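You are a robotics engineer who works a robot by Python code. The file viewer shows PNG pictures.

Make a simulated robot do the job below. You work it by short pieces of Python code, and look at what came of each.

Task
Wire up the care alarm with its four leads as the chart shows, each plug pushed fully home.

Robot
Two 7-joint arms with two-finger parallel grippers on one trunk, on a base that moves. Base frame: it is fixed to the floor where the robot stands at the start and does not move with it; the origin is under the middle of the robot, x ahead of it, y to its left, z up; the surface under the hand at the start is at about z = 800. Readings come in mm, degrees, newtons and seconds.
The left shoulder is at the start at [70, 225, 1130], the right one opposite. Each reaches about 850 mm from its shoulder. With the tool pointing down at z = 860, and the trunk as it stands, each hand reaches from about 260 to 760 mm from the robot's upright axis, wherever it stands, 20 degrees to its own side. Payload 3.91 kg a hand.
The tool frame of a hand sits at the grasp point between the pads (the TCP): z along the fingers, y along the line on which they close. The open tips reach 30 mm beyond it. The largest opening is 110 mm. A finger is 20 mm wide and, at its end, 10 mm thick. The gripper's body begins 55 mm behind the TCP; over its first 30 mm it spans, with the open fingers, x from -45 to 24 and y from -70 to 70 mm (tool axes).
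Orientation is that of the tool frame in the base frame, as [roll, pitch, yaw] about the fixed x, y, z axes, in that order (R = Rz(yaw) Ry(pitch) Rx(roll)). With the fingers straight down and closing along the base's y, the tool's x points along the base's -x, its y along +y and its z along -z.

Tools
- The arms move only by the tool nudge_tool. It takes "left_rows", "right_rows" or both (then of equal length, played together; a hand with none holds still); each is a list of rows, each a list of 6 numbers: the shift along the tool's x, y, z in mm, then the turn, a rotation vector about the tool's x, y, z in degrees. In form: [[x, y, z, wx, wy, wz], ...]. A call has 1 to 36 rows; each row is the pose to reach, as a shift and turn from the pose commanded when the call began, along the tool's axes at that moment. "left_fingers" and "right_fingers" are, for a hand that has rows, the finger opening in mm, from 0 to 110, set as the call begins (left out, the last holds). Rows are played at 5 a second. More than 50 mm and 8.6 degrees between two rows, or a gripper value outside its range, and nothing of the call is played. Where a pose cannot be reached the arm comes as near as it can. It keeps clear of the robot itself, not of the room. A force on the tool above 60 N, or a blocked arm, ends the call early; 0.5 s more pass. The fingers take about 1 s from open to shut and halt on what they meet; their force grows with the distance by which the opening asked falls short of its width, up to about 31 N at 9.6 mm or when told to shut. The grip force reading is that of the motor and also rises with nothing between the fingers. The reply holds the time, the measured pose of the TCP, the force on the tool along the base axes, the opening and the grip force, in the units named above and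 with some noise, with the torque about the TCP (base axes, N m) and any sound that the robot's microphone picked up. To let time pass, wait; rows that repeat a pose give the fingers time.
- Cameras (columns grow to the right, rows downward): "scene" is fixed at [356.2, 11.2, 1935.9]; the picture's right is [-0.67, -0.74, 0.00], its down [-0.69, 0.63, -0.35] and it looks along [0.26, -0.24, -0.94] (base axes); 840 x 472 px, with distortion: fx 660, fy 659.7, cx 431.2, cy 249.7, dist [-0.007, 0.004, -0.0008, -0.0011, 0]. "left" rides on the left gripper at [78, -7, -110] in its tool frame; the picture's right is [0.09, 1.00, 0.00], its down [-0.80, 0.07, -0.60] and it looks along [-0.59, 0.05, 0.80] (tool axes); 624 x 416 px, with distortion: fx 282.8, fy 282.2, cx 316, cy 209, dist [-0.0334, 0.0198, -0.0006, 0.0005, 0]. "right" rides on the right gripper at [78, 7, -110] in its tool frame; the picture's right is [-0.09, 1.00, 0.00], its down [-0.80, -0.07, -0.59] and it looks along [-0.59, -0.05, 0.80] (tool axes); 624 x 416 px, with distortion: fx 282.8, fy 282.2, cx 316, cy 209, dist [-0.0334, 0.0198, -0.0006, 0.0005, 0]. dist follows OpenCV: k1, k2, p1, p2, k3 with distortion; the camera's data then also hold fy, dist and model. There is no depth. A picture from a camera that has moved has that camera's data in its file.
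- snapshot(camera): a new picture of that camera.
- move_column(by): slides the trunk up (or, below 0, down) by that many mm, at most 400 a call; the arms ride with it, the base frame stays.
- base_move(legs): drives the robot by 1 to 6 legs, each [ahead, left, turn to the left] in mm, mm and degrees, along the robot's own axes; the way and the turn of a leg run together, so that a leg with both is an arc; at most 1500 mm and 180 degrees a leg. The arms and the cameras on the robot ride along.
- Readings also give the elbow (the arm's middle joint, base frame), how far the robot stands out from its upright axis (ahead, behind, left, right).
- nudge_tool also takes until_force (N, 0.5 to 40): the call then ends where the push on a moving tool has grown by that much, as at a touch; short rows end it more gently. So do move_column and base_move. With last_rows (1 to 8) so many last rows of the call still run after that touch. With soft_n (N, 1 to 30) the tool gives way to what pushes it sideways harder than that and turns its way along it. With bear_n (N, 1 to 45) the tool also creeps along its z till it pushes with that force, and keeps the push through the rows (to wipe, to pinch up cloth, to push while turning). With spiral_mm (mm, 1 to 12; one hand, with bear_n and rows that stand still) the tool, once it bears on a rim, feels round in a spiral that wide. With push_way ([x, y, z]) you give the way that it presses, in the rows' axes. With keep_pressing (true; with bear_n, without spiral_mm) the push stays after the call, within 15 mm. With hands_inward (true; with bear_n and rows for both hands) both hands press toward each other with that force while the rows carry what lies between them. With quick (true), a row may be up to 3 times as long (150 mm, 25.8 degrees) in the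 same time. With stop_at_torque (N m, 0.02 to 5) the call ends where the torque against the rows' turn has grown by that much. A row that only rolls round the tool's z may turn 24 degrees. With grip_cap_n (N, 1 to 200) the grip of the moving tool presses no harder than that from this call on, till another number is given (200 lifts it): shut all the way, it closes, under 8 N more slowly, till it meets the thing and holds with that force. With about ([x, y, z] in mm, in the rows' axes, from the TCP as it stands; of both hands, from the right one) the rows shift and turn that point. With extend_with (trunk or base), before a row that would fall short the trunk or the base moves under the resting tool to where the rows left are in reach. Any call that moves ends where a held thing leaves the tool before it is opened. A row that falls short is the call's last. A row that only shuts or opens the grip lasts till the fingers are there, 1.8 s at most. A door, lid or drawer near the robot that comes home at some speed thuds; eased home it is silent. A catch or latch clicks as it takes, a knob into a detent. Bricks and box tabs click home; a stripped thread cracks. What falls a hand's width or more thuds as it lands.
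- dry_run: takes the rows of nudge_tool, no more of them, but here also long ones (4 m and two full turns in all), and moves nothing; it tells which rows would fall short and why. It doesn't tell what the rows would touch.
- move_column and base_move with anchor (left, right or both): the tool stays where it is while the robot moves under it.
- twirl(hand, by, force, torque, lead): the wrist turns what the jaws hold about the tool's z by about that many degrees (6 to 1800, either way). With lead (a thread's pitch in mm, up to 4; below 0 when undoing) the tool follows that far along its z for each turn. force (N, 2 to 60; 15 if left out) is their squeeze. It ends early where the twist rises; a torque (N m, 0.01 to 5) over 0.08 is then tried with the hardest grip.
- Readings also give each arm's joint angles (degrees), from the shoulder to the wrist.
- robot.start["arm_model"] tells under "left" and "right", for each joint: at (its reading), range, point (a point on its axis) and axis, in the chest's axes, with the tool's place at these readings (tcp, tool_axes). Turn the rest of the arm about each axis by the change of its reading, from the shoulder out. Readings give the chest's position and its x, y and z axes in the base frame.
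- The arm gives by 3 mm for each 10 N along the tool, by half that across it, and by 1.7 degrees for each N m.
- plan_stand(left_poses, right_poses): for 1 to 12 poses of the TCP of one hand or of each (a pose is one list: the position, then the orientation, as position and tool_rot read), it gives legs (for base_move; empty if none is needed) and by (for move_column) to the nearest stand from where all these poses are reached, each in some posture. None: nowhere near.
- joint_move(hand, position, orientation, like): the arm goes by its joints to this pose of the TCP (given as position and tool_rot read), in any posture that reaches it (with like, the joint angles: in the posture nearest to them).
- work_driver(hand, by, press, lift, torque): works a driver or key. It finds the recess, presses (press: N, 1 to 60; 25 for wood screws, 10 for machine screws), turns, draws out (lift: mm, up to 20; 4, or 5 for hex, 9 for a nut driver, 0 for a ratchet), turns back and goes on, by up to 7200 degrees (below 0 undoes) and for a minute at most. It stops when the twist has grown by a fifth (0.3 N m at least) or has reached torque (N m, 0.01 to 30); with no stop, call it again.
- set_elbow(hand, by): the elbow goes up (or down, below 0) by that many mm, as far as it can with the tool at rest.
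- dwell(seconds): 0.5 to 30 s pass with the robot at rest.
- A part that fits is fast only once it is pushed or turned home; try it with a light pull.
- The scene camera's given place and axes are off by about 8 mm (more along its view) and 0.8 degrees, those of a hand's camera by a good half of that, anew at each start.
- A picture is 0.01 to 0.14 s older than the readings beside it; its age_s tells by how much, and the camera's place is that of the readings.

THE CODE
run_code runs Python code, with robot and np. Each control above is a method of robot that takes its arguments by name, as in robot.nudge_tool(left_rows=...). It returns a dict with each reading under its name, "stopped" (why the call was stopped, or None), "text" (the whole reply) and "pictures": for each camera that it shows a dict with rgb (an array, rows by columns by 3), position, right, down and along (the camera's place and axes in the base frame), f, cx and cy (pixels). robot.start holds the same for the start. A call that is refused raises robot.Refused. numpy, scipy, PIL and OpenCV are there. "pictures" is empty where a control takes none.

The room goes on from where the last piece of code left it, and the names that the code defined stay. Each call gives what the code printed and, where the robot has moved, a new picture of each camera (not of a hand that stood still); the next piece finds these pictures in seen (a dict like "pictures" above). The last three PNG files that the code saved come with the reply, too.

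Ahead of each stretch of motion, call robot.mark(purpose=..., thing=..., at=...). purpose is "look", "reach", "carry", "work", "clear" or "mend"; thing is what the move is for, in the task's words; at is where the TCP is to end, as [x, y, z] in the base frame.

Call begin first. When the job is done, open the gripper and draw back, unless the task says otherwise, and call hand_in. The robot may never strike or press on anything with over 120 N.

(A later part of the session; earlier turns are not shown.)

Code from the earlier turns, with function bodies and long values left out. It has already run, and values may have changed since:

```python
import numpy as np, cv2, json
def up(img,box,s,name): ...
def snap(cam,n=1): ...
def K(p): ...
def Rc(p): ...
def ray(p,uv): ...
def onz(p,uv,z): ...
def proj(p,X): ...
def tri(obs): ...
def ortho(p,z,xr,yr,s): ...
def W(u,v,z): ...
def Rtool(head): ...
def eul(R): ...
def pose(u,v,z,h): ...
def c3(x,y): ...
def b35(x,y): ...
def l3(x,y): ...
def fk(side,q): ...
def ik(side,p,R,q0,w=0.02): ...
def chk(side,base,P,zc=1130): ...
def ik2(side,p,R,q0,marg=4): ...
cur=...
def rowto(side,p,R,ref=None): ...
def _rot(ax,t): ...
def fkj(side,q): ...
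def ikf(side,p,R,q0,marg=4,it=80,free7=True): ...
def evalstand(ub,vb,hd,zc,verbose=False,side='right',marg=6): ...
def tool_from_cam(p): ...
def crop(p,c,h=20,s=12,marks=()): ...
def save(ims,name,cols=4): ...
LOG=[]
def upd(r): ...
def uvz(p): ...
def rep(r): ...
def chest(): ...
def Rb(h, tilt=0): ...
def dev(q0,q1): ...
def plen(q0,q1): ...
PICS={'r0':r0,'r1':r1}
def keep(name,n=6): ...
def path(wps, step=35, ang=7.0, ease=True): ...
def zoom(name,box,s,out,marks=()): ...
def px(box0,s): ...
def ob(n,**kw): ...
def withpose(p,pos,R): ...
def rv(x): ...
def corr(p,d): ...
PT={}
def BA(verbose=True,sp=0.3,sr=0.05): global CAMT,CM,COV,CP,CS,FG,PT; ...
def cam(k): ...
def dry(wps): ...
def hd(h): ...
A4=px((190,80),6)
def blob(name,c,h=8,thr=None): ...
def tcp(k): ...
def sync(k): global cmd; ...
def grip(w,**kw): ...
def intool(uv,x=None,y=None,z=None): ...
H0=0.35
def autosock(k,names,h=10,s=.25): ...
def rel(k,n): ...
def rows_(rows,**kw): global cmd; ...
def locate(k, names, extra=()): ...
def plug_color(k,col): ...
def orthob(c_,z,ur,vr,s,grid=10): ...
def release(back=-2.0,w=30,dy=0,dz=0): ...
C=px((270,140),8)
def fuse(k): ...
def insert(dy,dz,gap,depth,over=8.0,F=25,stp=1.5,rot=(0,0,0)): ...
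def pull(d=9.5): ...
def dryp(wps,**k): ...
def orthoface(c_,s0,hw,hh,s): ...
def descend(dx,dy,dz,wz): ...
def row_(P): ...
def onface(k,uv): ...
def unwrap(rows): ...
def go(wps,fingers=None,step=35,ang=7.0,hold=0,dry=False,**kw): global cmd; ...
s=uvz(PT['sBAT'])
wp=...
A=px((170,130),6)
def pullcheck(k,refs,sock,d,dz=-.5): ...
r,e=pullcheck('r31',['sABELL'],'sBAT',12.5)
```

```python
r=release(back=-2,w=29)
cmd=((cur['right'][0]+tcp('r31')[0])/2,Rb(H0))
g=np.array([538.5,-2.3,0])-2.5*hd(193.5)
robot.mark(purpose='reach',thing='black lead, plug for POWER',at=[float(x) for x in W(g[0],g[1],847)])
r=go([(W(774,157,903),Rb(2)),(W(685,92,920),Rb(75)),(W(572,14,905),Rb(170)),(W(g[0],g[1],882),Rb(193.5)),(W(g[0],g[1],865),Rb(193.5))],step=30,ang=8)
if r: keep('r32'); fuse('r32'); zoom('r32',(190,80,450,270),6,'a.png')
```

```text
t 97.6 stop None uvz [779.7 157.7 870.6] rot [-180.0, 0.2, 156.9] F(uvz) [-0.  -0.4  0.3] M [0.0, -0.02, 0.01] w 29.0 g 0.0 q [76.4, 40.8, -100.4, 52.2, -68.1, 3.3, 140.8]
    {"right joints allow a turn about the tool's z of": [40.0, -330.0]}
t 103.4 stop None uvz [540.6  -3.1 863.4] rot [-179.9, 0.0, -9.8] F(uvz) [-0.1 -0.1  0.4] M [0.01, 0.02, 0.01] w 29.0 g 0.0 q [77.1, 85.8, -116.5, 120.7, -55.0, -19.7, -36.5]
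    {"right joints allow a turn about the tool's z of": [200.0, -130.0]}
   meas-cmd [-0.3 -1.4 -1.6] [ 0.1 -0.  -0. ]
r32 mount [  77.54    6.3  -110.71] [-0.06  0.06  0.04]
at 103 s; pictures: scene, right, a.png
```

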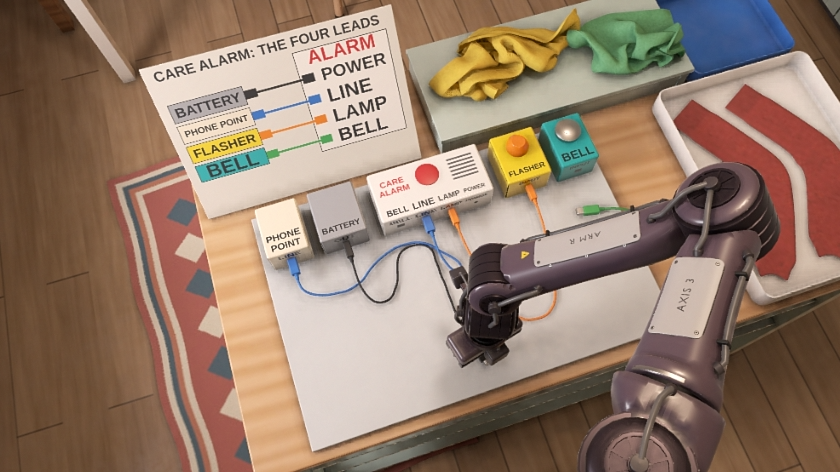

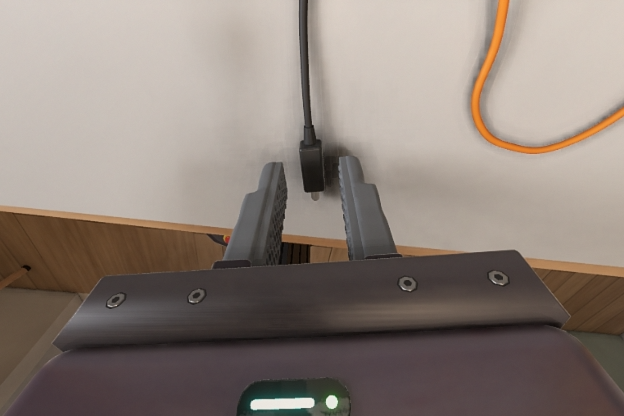

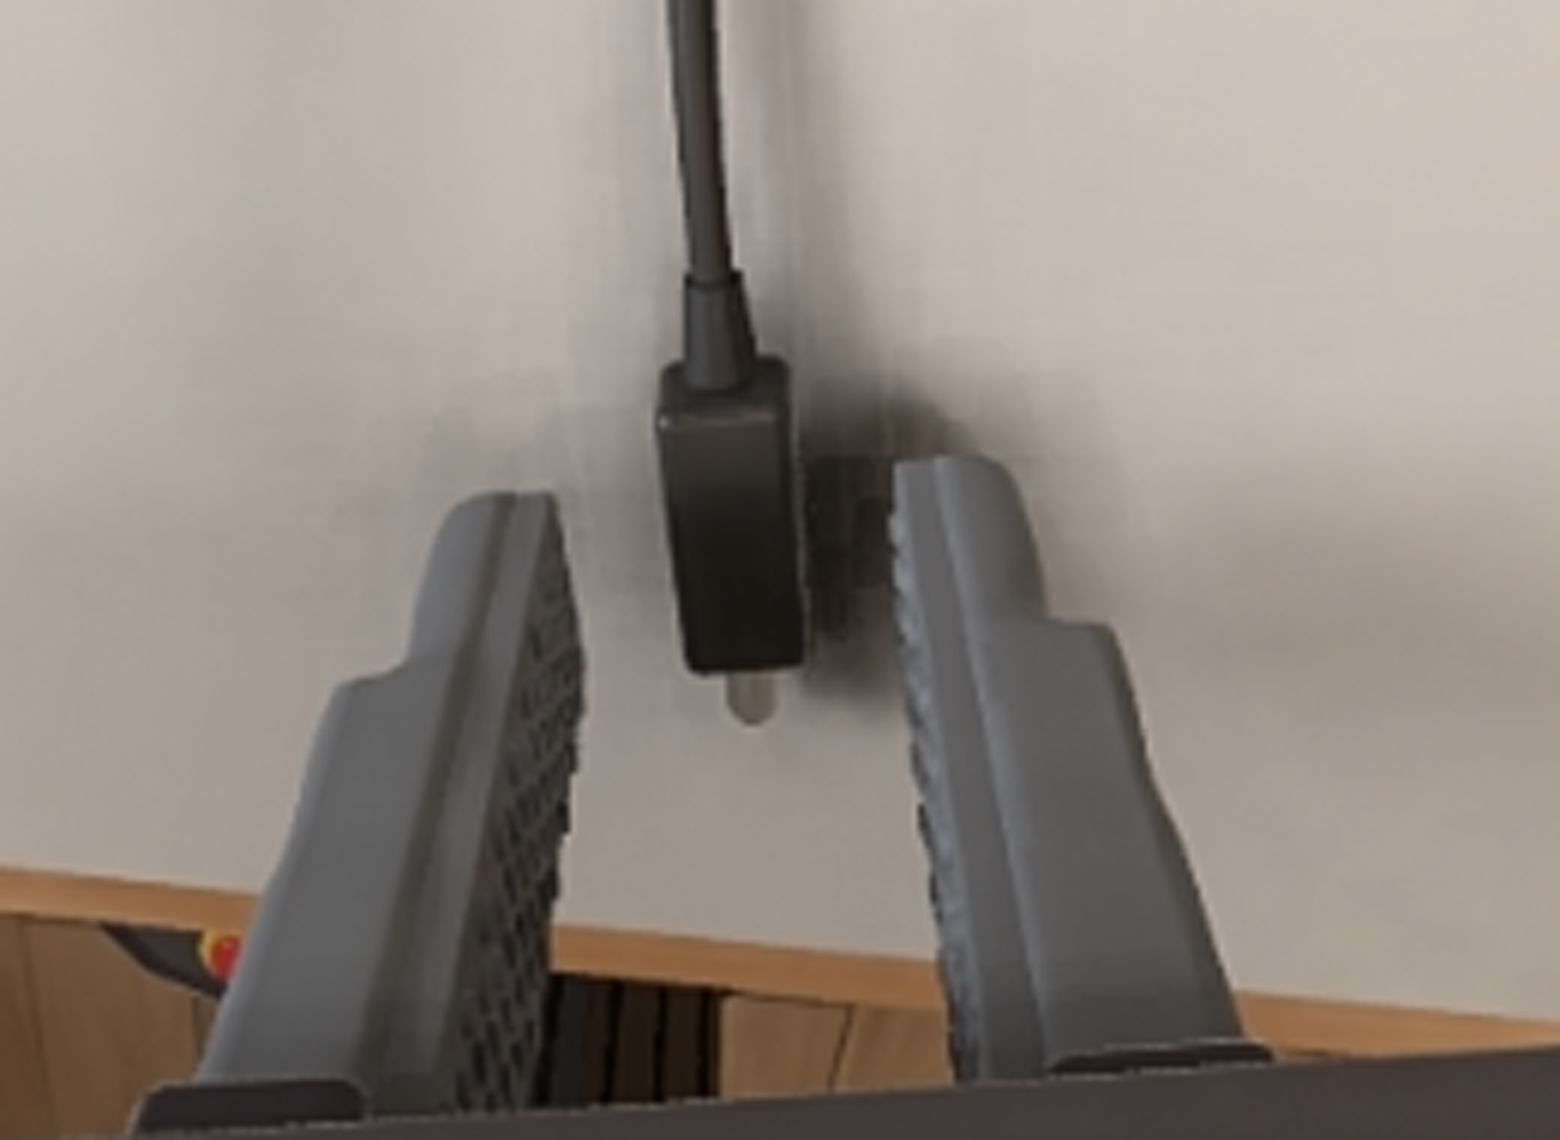

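```python
zt=tcp('r32')[0][2]; zb=zt-814.5; print(zt)
a_=intool(A4(724,360),z=zb-.4); b_=intool(A4(753,727),z=zb-6); print(a_,b_)
wz=np.degrees(np.arctan2(a_[1]-b_[1],a_[0]-b_[0])); print(wz)
r=descend(a_[0]-11.5,(a_[1]*.75+b_[1]*.25),zt-846.8,wz)
assert abs(r['right_contact_force'][2])<3
r=grip(0); keep('r33'); fuse('r33'); print(uvz(tcp('r33')[0]),eul(tcp('r33')[1])); save([zoom(k,(270,140,360,260),6,None) for k in('r28','r33')],'b.png')
assert 10.5<r['right_width']<13
cmd=((tcp('r33')[0]+np.array(LOG[-2]['right_position'])*.5)/1.5,Rb(193.5-wz))
s=uvz(PT['sPOW'])
robot.mark(purpose='carry',thing='black lead, plug to POWER',at=[float(x) for x in W(s[0]-38,s[1],871)])
wp=[(W(540,-12,900),Rb(185)),(W(560,-85,985),Rb(135)),(W(590,-125,985),Rb(70)),(W(655,-110,905),Rb(18)),(W(735,s[1],877),Rb(2)),(W(s[0]-38,s[1],871),Rb(H0))]
r=go(wp,step=34,ang=8.2,hold=1)
if r:
    keep('r34'); fuse('r34'); zoom('r34',(170,130,430,280),6,'a.png')
```

```text
863.7118769935026
[12.48077485  0.12290799 48.81187699] [-27.21543605  -0.77255373  43.21187699]
1.2922512410060802
t 104.5 stop None uvz [ 5.399e+02 -2.000e-01  8.489e+02] rot [179.8, -0.1, -11.2] F(uvz) [ 0.7 -0.2 -0.7] M [-0.02, -0.01, -0.04] w 29.0 g 0.0 q [75.0, 83.3, -117.4, 118.4, -52.0, -20.4, -35.5]
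    {"right joints allow a turn about the tool's z of": [200.0, -140.0]}
t 105.2 stop None uvz [539.7  -0.  849.4] rot [-179.8, -0.1, -11.3] F(uvz) [-0.9 -0.8  0.1] M [-0.03, 0.02, -0.03] w 11.8 g 30.7 q [75.0, 83.6, -117.4, 118.6, -51.7, -20.4, -35.8]
    {'left_mean force': [-0.14, -0.11, -0.07], 'right_mean force': [0.05, -0.03, 0.36], "right joints allow a turn about the tool's z of": [200.0, -140.0]}
r33 mount [  79.07    7.52 -108.39] [-0.1   0.07 -0.09]
[ 5.40637681e+02 -2.37171443e-01  8.48539732e+02] [-1.79847706e+02 -1.36452584e-01 -1.12571395e+01]
t 111.2 stop None uvz [763.8 -89.4 870.4] rot [179.9, -0.3, 156.8] F(uvz) [ 0.4 -0.2  0.5] M [0.03, 0.03, -0.01] w 11.7 g 31.0 q [68.4, 76.1, -96.4, 71.1, -62.2, 3.9, 124.1]
    {"right joints allow a turn about the tool's z of": [50.0, -300.0]}
   meas-cmd [ 2.1 -0.5 -0.6] [-0.1   0.3   0.25]
r34 mount [  77.99    6.94 -108.08] [-0.13 -0.08  0.05]
at 111 s; pictures: scene, right, b.png, a.png
```

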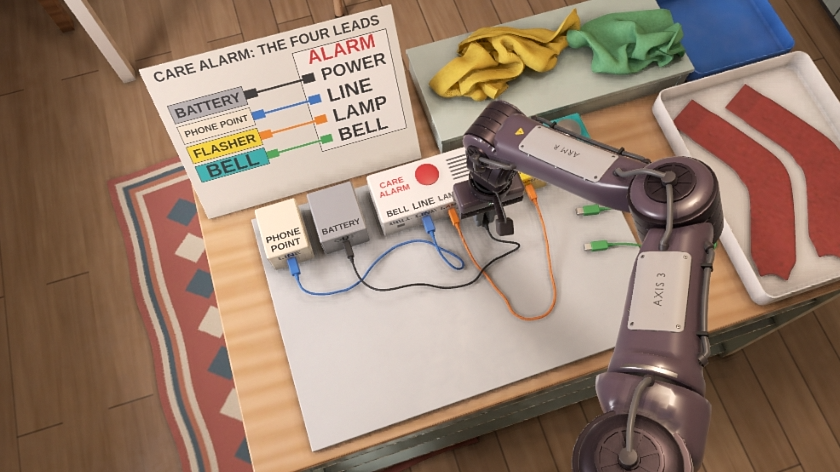

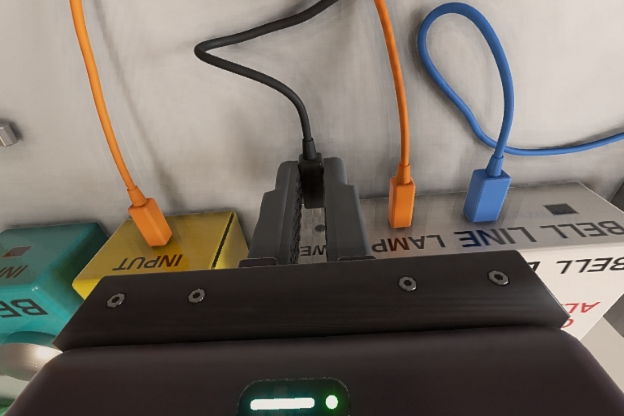

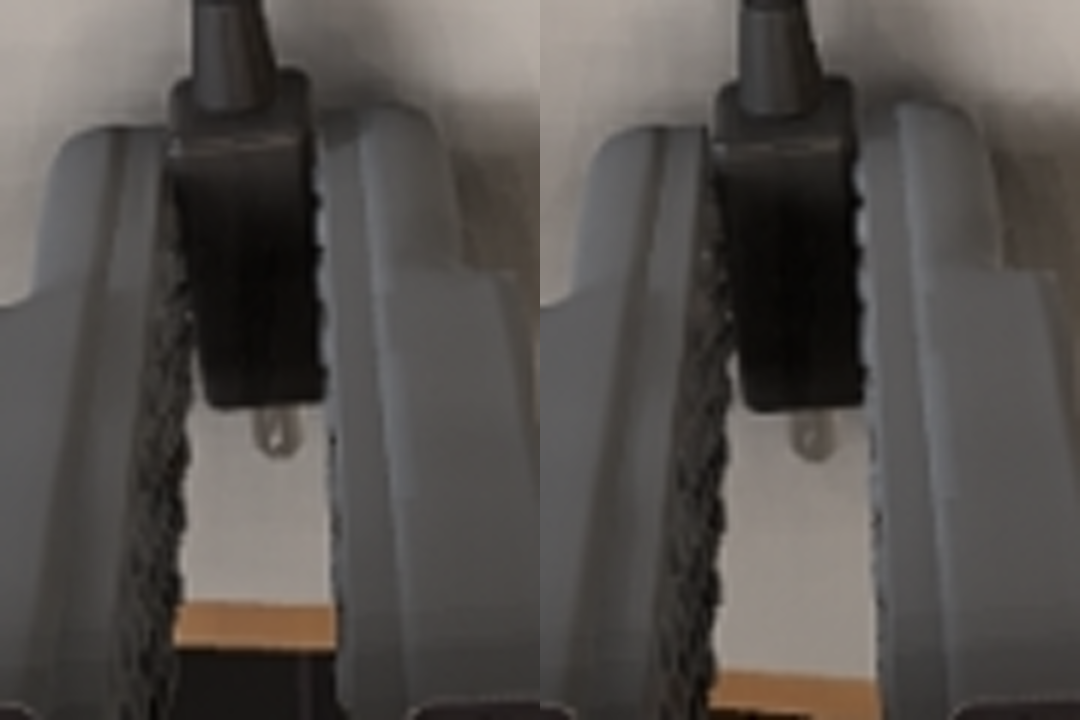

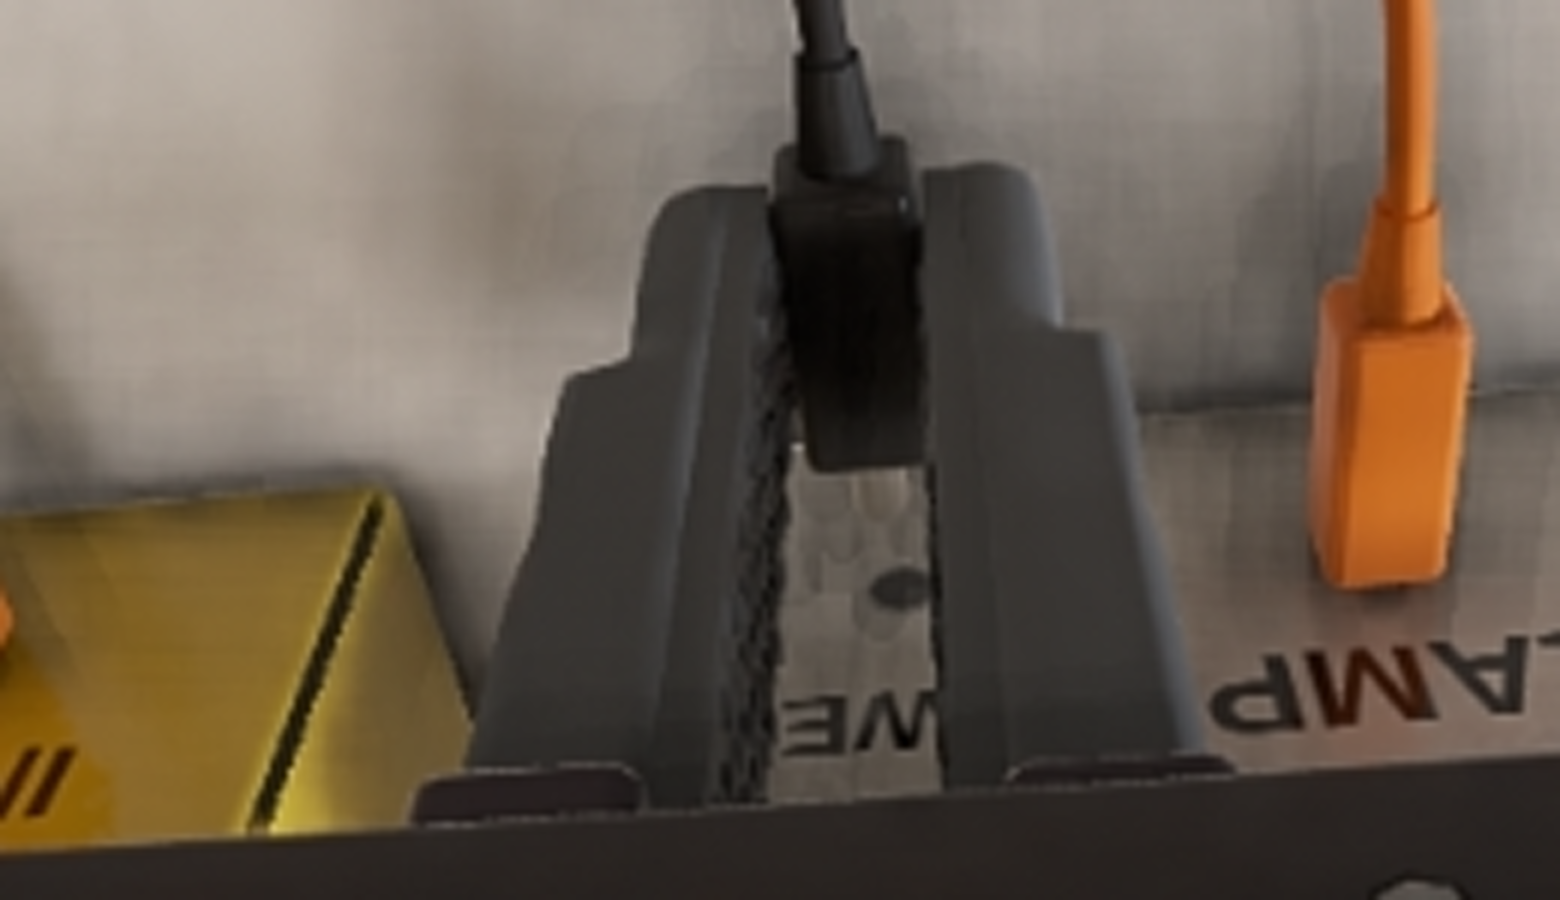

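```python
A=px((170,130),6)
locate('r34',['sABELL'],extra=[(PT['sPOW'],np.array(A(900,588)))]); e=rel('r34','sPOW'); print(e)
robot.mark(purpose='work',thing='black plug into POWER',at=[float(x) for x in W(782,-88.8,872)])
assert abs(e[1])<4 and abs(e[2]-28.3)<3.5
r=insert(e[1]+.1,e[2]-28.3,-e[0]-28.3,10.5,over=9,stp=1.4)
keep('r35'); fuse('r35'); locate('r35',['sABELL']); print(rel('r35','sPOW')); zoom('r35',(170,130,430,280),5,'a.png')
```

```text
r34 tcp [764.2 -90.1 870. ] rot [179.89  -0.23 156.74] res [-0.  -0.  -0.   0.1]
[-35.5652479    1.20046764  26.00110976]
t 115.6 stop None uvz [782.5 -88.8 871.9] rot [-179.9, -1.1, 157.1] F(uvz) [-13.6   1.7  -0.2] M [0.18, 0.21, 0.03] w 11.7 g 31.2 q [69.1, 71.2, -96.3, 61.9, -64.7, 6.6, 120.1]
    {"right joints allow a turn about the tool's z of": [50.0, -300.0], 'heard': 'snap'}
r35 mount [  77.56    6.7  -110.34] [-0.11  0.18 -0.01]
r35 tcp [783.  -89.  872.2] rot [-179.97   -1.15  157.06] res [-0.   0.1]
[-17.28370201   0.10883975  27.98463763]
at 116 s; pictures: scene, right, a.png
```

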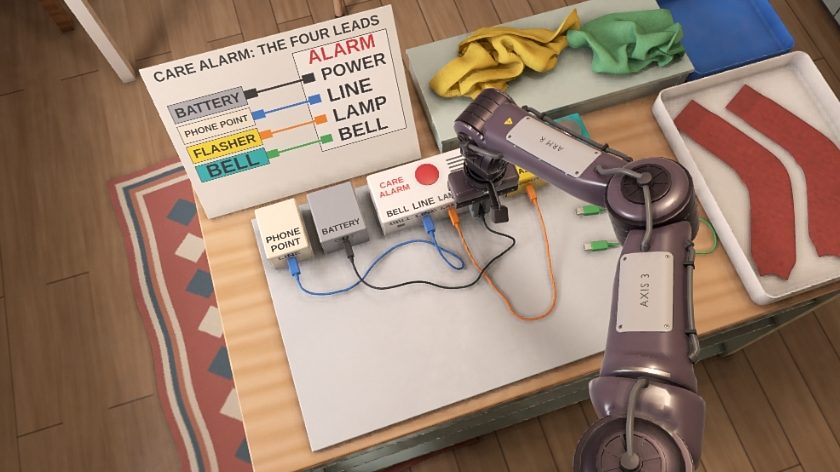

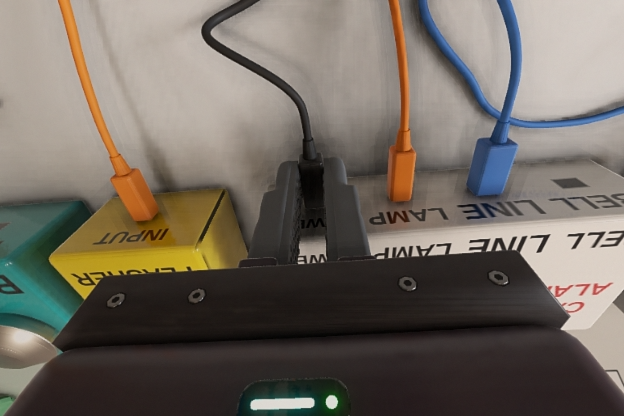

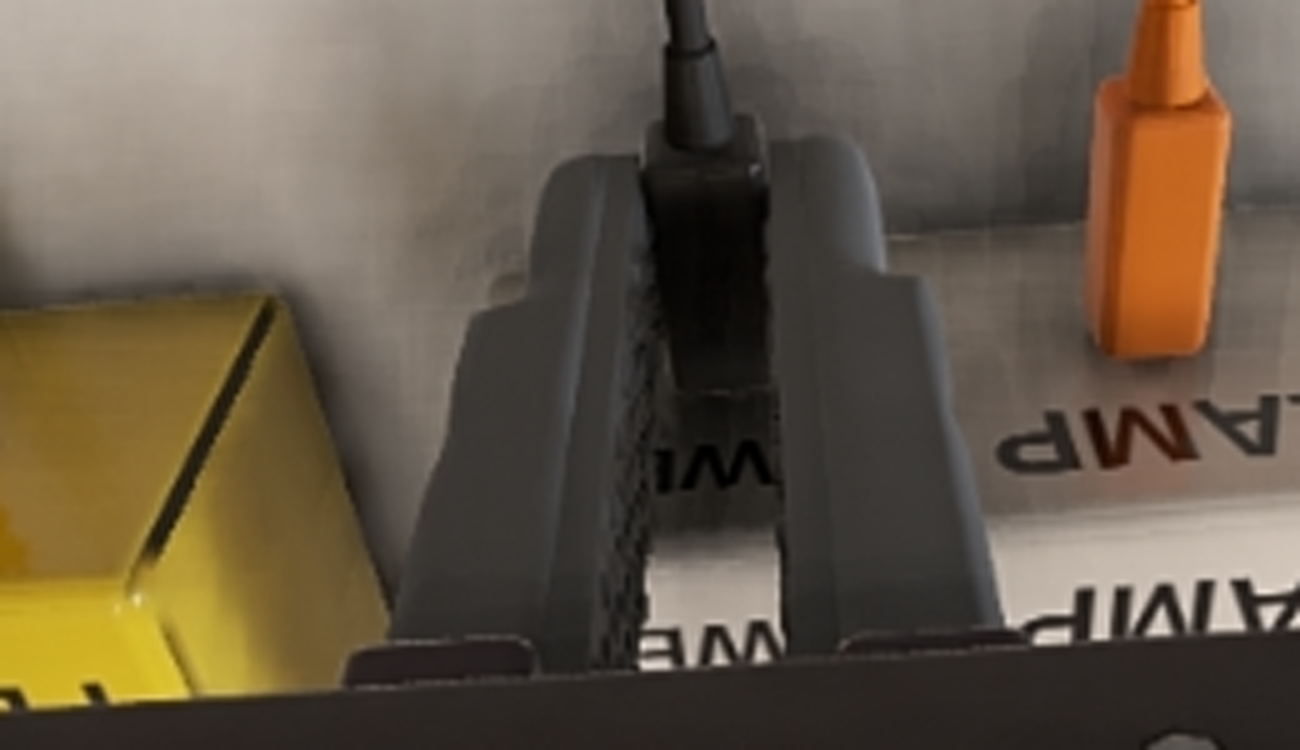

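```python
r,e=pullcheck('r36',['sABELL'],'sPOW',11,dz=0)
PICS['sc6']=snap('scene',6)
save([orthob(cam('r4'),827,(635,745),(-320,-240),7,grid=10),orthob(cam('r6'),827,(635,745),(-320,-240),7,grid=10),orthob(cam('sc6'),827,(635,745),(-320,-240),7,grid=10)],'b.png')
```

```text
t 116.6 stop None uvz [783.1 -89.1 872. ] rot [179.7, 0.4, 157.0] F(uvz) [ 6.   1.  -1.9] M [-0.04, -0.12, 0.0] w 11.7 g 31.1 q [68.6, 73.9, -95.6, 66.6, -62.8, 4.6, 121.9]
    {"right joints allow a turn about the tool's z of": [50.0, -300.0]}
r36 mount [  78.99    6.48 -108.62] [ 0.02 -0.01 -0.01]
r36 tcp [782.3 -89.2 871.4] rot [179.72   0.4  157.04] res [ 0.  -0.1]
[-17.19848569   0.07982439  27.66736206]
at 117 s; pictures: scene, b.png
```

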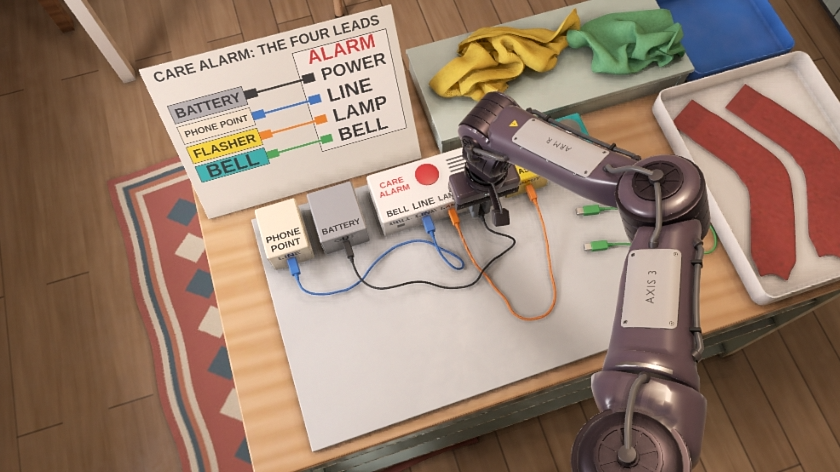

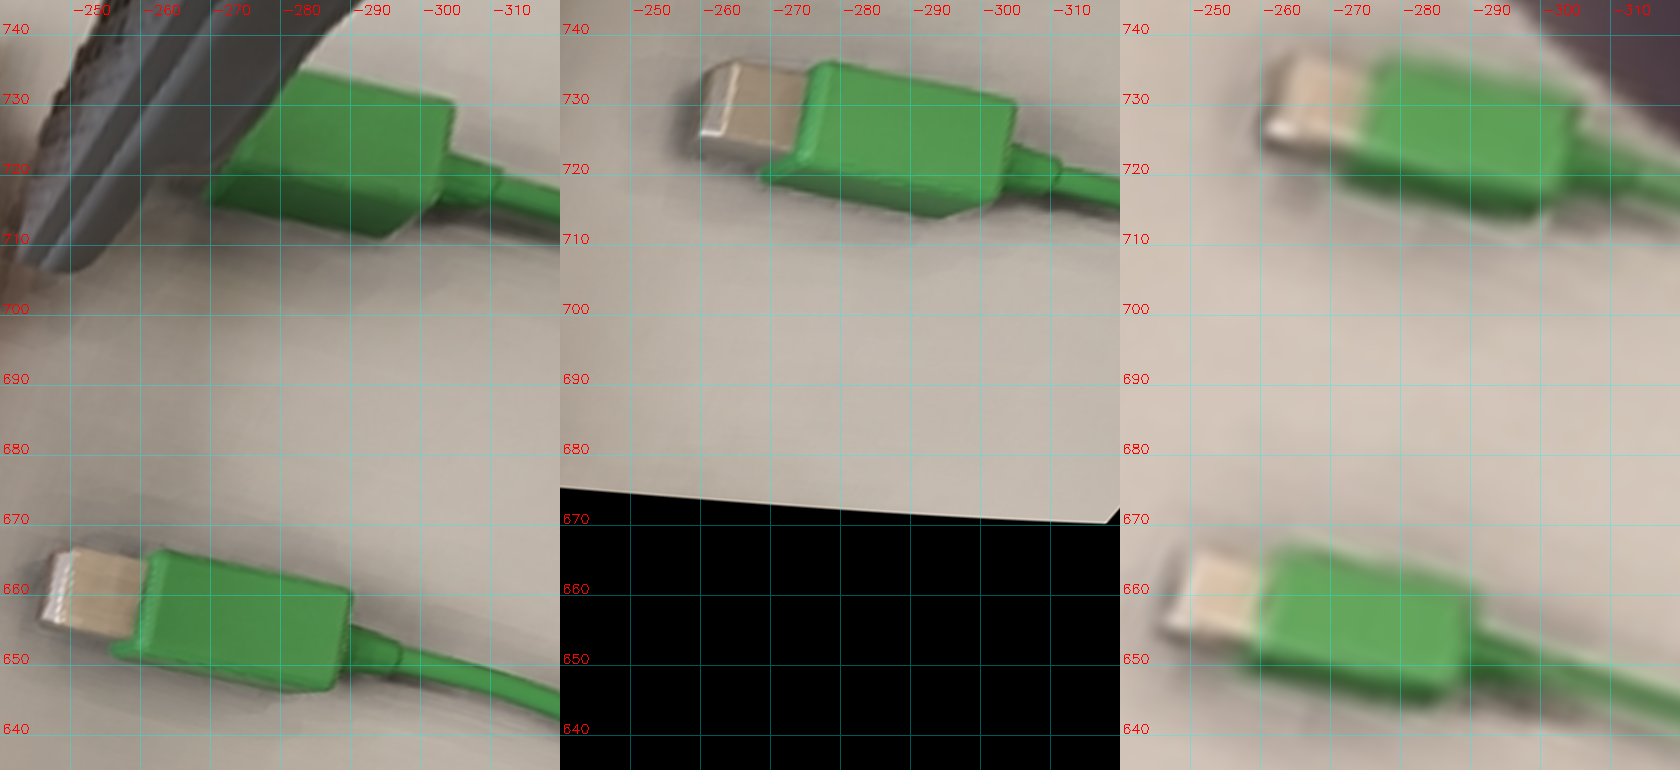

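```python
r=release(back=-2,w=30)
cmd=((cur['right'][0]+tcp('r36')[0])/2,Rb(H0))
g=np.array([726,-290,0])-2.5*hd(78)
robot.mark(purpose='reach',thing='green lead, plug for the bell',at=[float(x) for x in W(g[0],g[1],847)])
r=go([(W(777,-90,905),Rb(1)),(W(745,-190,920),Rb(36)),(W(728,-278,900),Rb(72)),(W(g[0],g[1],880),Rb(78)),(W(g[0],g[1],865),Rb(78))],step=28,ang=7.5)
if r: keep('r37'); fuse('r37'); zoom('r37',(190,80,450,270),6,'a.png')
```

```text
t 118.3 stop None uvz [779.1 -90.9 873.5] rot [179.7, 0.3, 157.0] F(uvz) [-0.5 -0.2  0.2] M [0.02, 0.02, 0.01] w 30.1 g 0.1 q [68.6, 74.0, -95.5, 66.8, -63.0, 4.7, 121.9]
    {"right joints allow a turn about the tool's z of": [50.0, -300.0]}
t 121.4 stop None uvz [ 725.1 -290.5  864.6] rot [-179.9, 0.1, -125.4] F(uvz) [-0.1  0.7  0.8] M [-0.03, -0.01, -0.01] w 30.1 g 0.2 q [59.0, 92.1, -100.6, 64.9, -51.3, 17.4, 29.1]
    {"right joints allow a turn about the tool's z of": [140.0, -200.0]}
   meas-cmd [-0.4  2.  -0.4] [ 0.1 -0.1  0.1]
r37 mount [  77.94    5.13 -110.45] [-0.11  0.14  0.01]
at 121 s; pictures: scene, right, a.png
```

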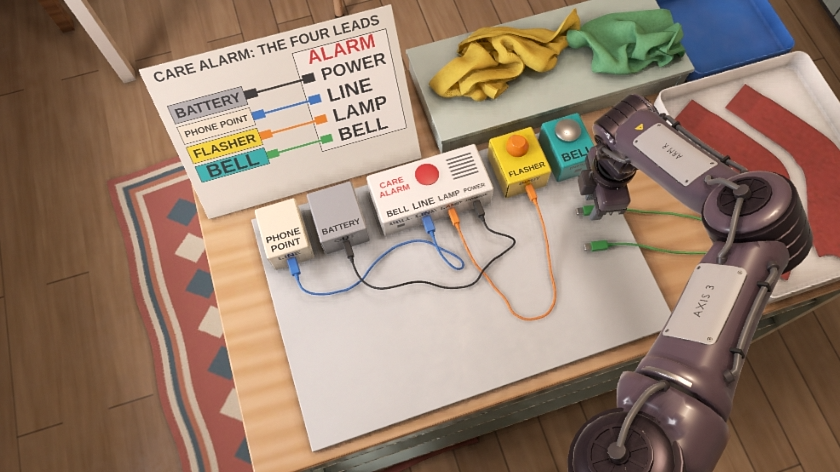

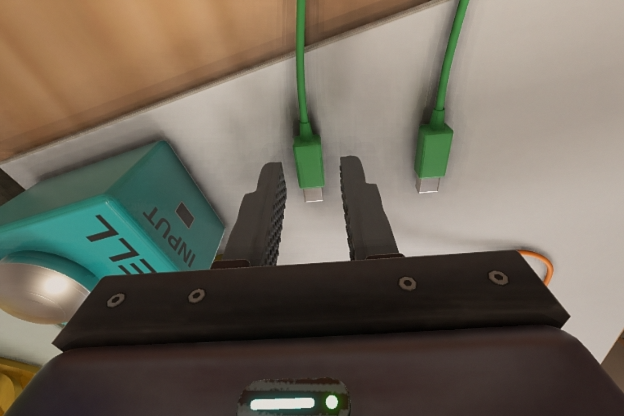

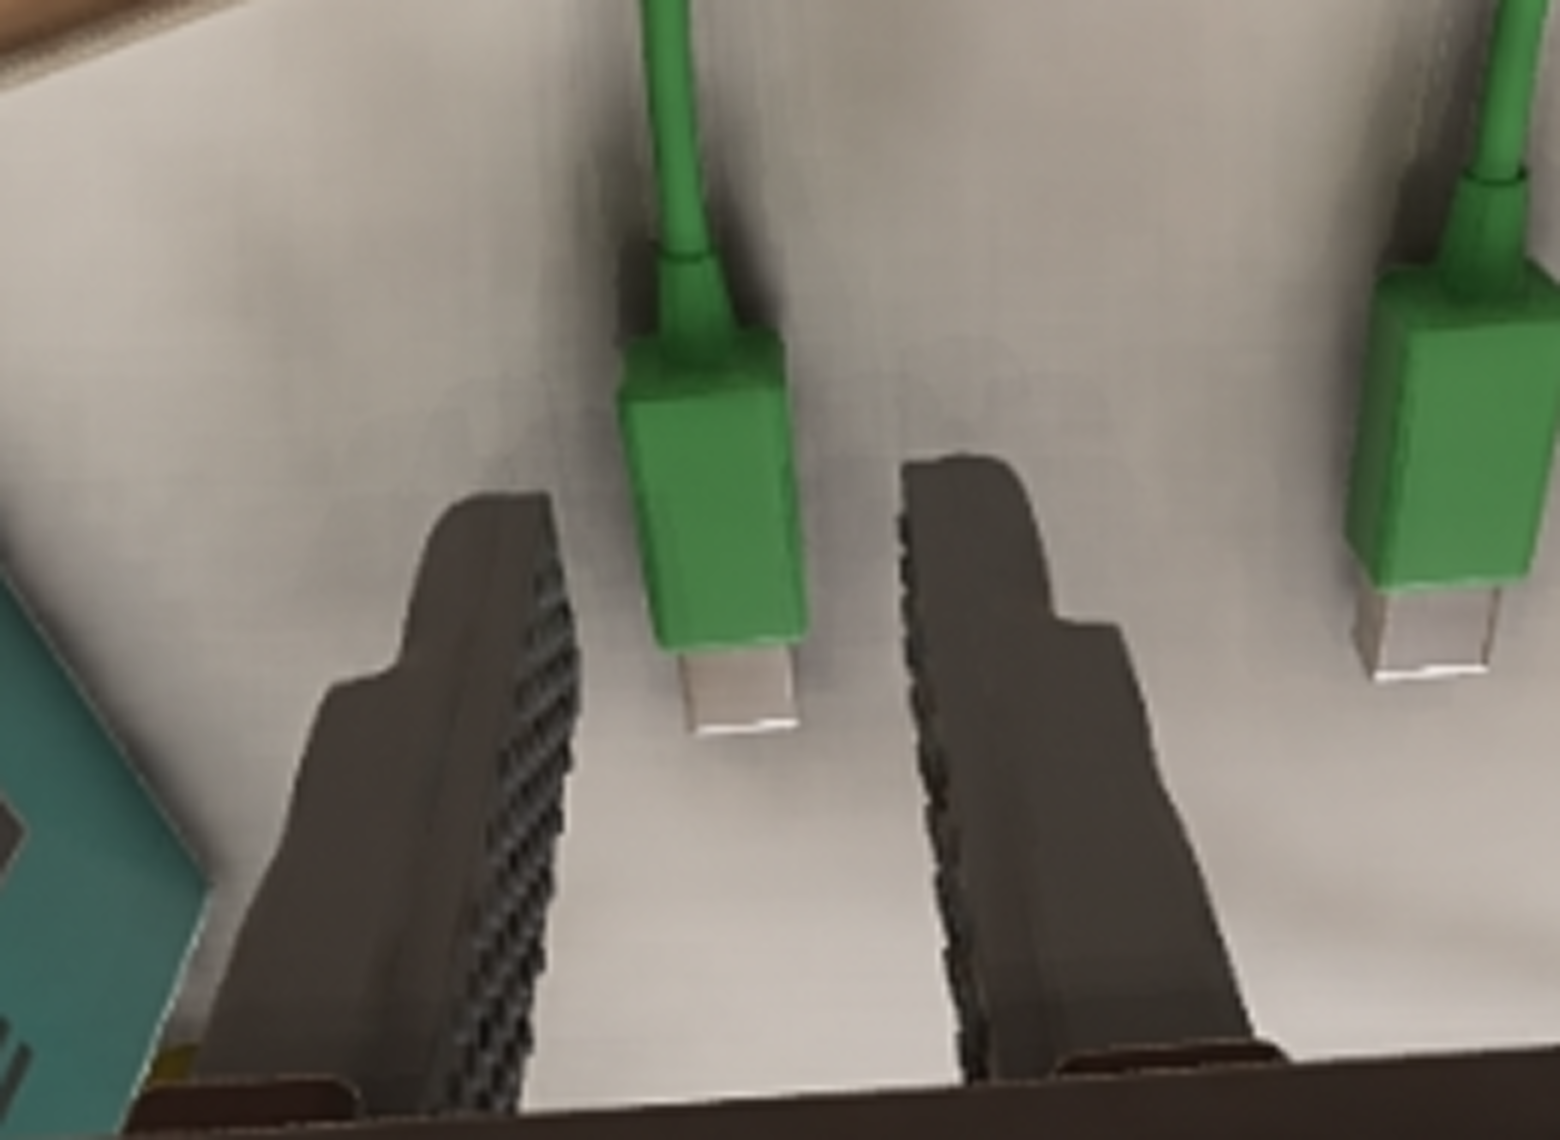

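```python
locate('r37',['sBELL'])
zt=tcp('r37')[0][2]; zb=zt-814.8; print(zt)
a_=intool(A4(702,332),z=zb-.4); b_=intool(A4(746,733),z=zb-10); print(a_,b_)
wz=np.degrees(np.arctan2(a_[1]-b_[1],a_[0]-b_[0])); print(wz)
r=descend(a_[0]-12,(a_[1]*.75+b_[1]*.25),zt-846.6,wz)
assert abs(r['right_contact_force'][2])<3
r=grip(0); keep('r38'); fuse('r38'); locate('r38',['sBELL']); save([zoom(k,(270,140,360,260),6,None) for k in('r23','r38')],'b.png')
assert 13.5<r['right_width']<16.5
cmd=(tcp('r38')[0],Rb(78-wz))
s=uvz(PT['sBELL']); zin=s[2]+tcp('r38')[0][2]-820.8; print(zin)
robot.mark(purpose='carry',thing='green lead, plug to the bell',at=[float(x) for x in W(s[0]-40,s[1],zin)])
wp=[(W(727,-293,872),Rb(68)),(W(738,-292,880),Rb(28)),(W(750,s[1],zin+2),Rb(6)),(W(s[0]-40,s[1],zin),Rb(H0))]
r=go(wp,step=20,ang=7.8,hold=1)
if r:
    keep('r39'); fuse('r39'); zoom('r39',(170,130,430,280),6,'a.png')
```

```text
r37 tcp [ 725.1 -289.7  865. ] rot [-1.7998e+02  8.0000e-02 -1.2534e+02] res [0.1 0.1]
864.9640409857905
[15.11925719 -1.7447736  49.76404099] [-25.76514453  -1.38326316  40.16404099]
-0.5066108784663905
t 122.3 stop None uvz [ 726.5 -293.1  846.5] rot [179.9, 0.1, -125.0] F(uvz) [-1.1 -0.4 -0.6] M [-0.04, -0.03, 0.0] w 30.1 g 0.1 q [56.7, 89.3, -102.4, 61.7, -47.6, 19.5, 29.8]
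    {"right joints allow a turn about the tool's z of": [140.0, -200.0]}
t 123.1 stop None uvz [ 726.5 -293.2  846.2] rot [179.8, 0.1, -125.0] F(uvz) [-0.3 -0.7  0.7] M [-0.05, -0.02, -0.02] w 15.1 g 31.2 q [56.6, 89.2, -102.4, 61.5, -47.7, 19.6, 29.7]
    {'left_mean force': [0.11, 0.19, 0.23], 'right_mean force': [-0.14, -0.06, 0.14], "right joints allow a turn about the tool's z of": [140.0, -200.0]}
r38 mount [  78.82    6.71 -110.02] [ 0.06  0.14 -0.13]
r38 tcp [ 726.  -293.2  846. ] rot [ 1.7980e+02  4.0000e-02 -1.2491e+02] res [0.1 0. ]
869.2728577785676
t 125.9 stop None uvz [ 759.9 -290.5  869.6] rot [-179.8, 0.2, 157.0] F(uvz) [-0.  -0.2 -0.8] M [0.04, -0.04, 0.02] w 15.0 g 31.0 q [57.1, 84.6, -95.4, 51.7, -56.5, 19.9, 101.1]
    {"right joints allow a turn about the tool's z of": [70.0, -280.0]}
   meas-cmd [-1.4  1.   0.3] [ 0.2  -0.2   0.05]
r39 mount [  75.97    6.22 -108.39] [-0.18  0.22 -0.03]
at 126 s; pictures: scene, right, b.png, a.png
```

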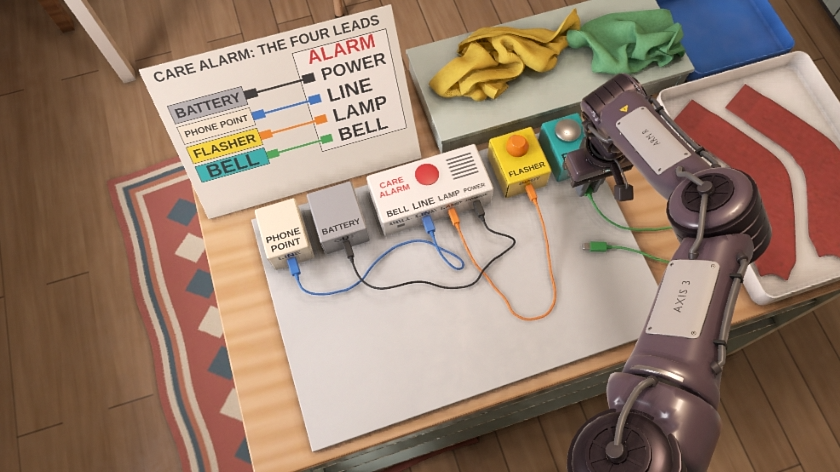

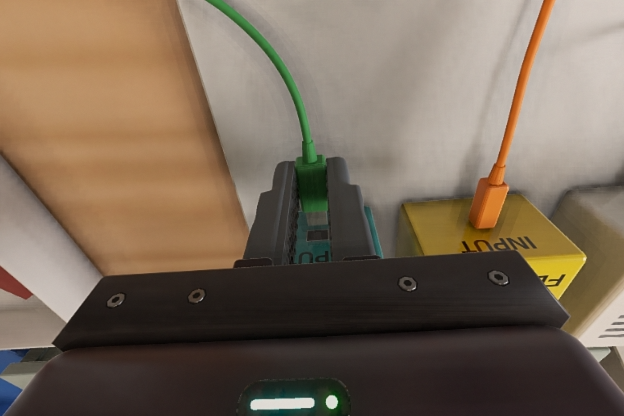

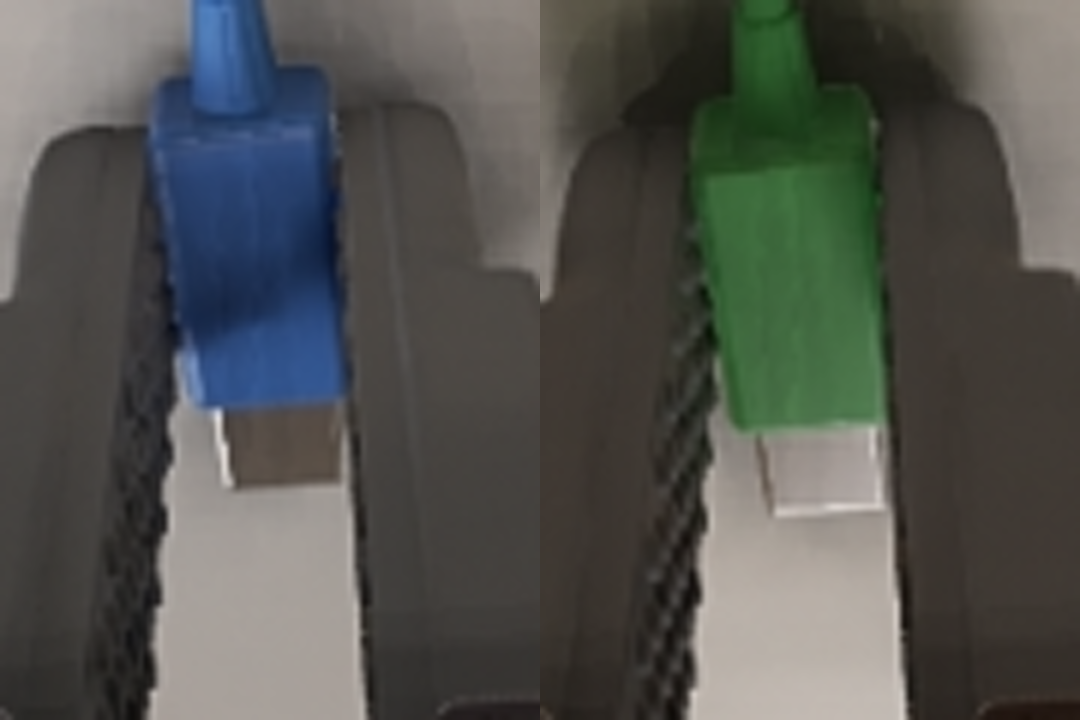

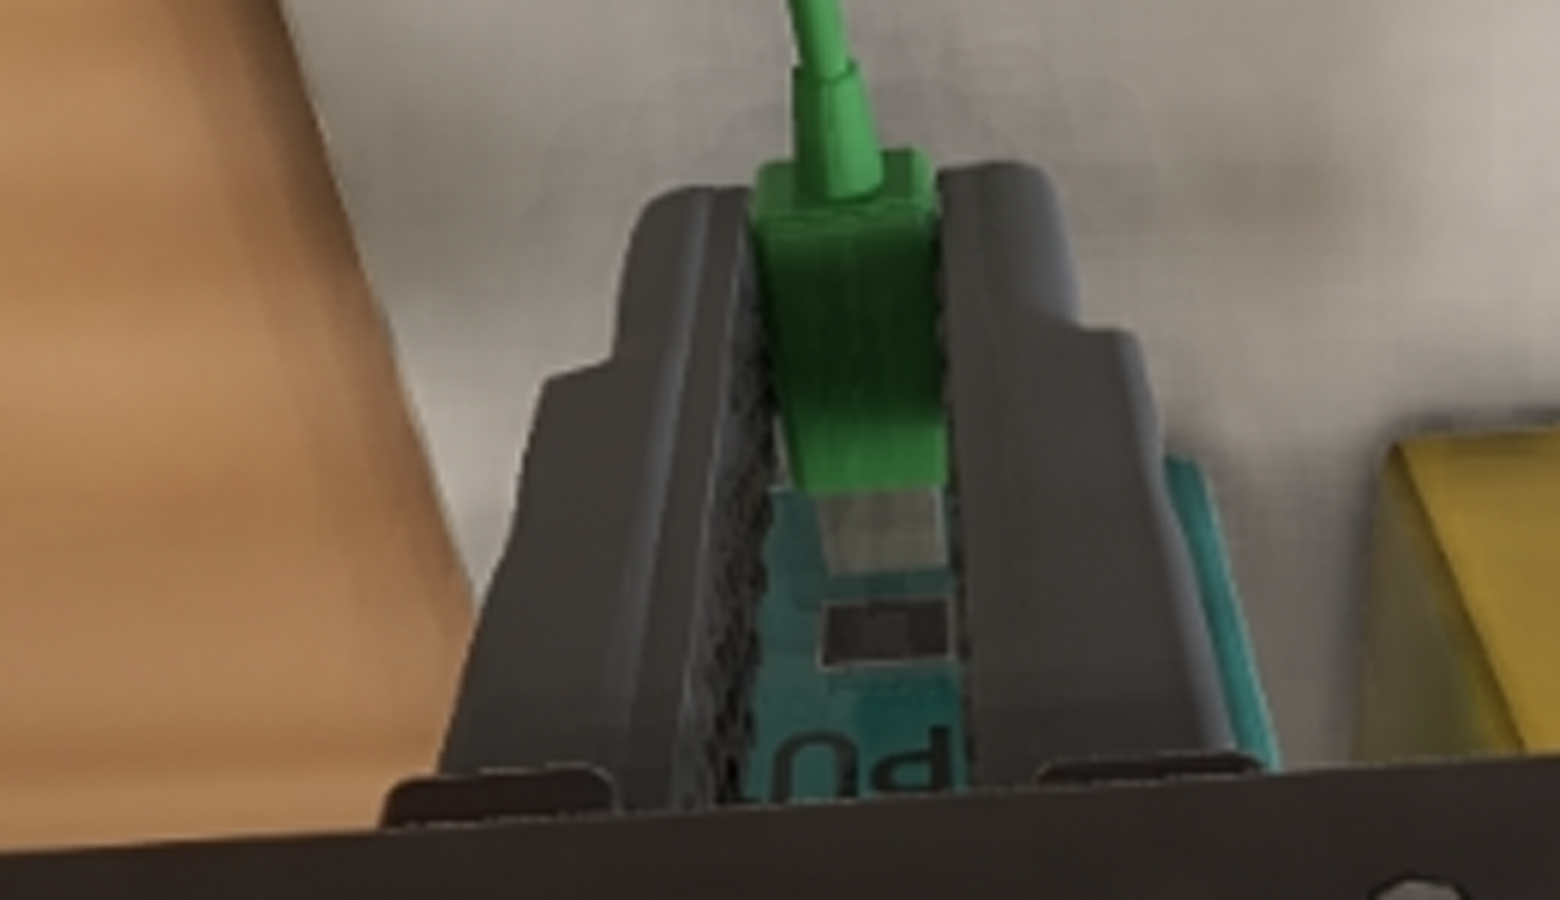

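```python
A=px((170,130),6)
locate('r39',[],extra=[(PT['sBELL'],np.array(A(887,632)))]); e=rel('r39','sBELL'); tip=intool(A(888,570),z=21.3); bf=intool(A(873,490),z=19.7); print(e,tip,bf)
robot.mark(purpose='work',thing='green plug into the bell',at=[float(x) for x in W(784,-291.5,869.3)])
assert abs(e[1])<4 and abs(e[2]-25.3)<3.5
r=insert(e[1]-.1,e[2]-25.3,-e[0]+tip[0]-1,11.4,over=9,stp=1.5)
keep('r40'); fuse('r40'); locate('r40',[]); print(rel('r40','sBELL')); zoom('r40',(170,130,430,280),5,'a.png')
```

```text
r39 tcp [ 760.4 -291.1  869.3] rot [-1.7987e+02  1.1000e-01  1.5700e+02] res [-0.1  0. ]
[-40.89766815  -0.62485491  25.32931106] [-29.01994447   0.52865698  21.3       ] [-17.76607847   0.10117786  19.7       ]
t 130.1 stop None uvz [ 784.1 -291.9  870.2] rot [179.9, -1.1, 157.1] F(uvz) [-16.5   5.   -0.2] M [0.26, 0.34, 0.07] w 15.0 g 31.0 q [59.7, 73.6, -98.2, 32.2, -61.9, 25.9, 93.2]
    {"right joints allow a turn about the tool's z of": [100.0, -280.0], 'heard': 'snap'}
r40 mount [  76.53    6.75 -109.44] [0.01 0.2  0.01]
r40 tcp [ 784.2 -291.9  870. ] rot [179.9  -1.2 157.1] res []
[-17.63171122   0.2142736   25.54144137]
at 130 s; pictures: scene, right, a.png
```

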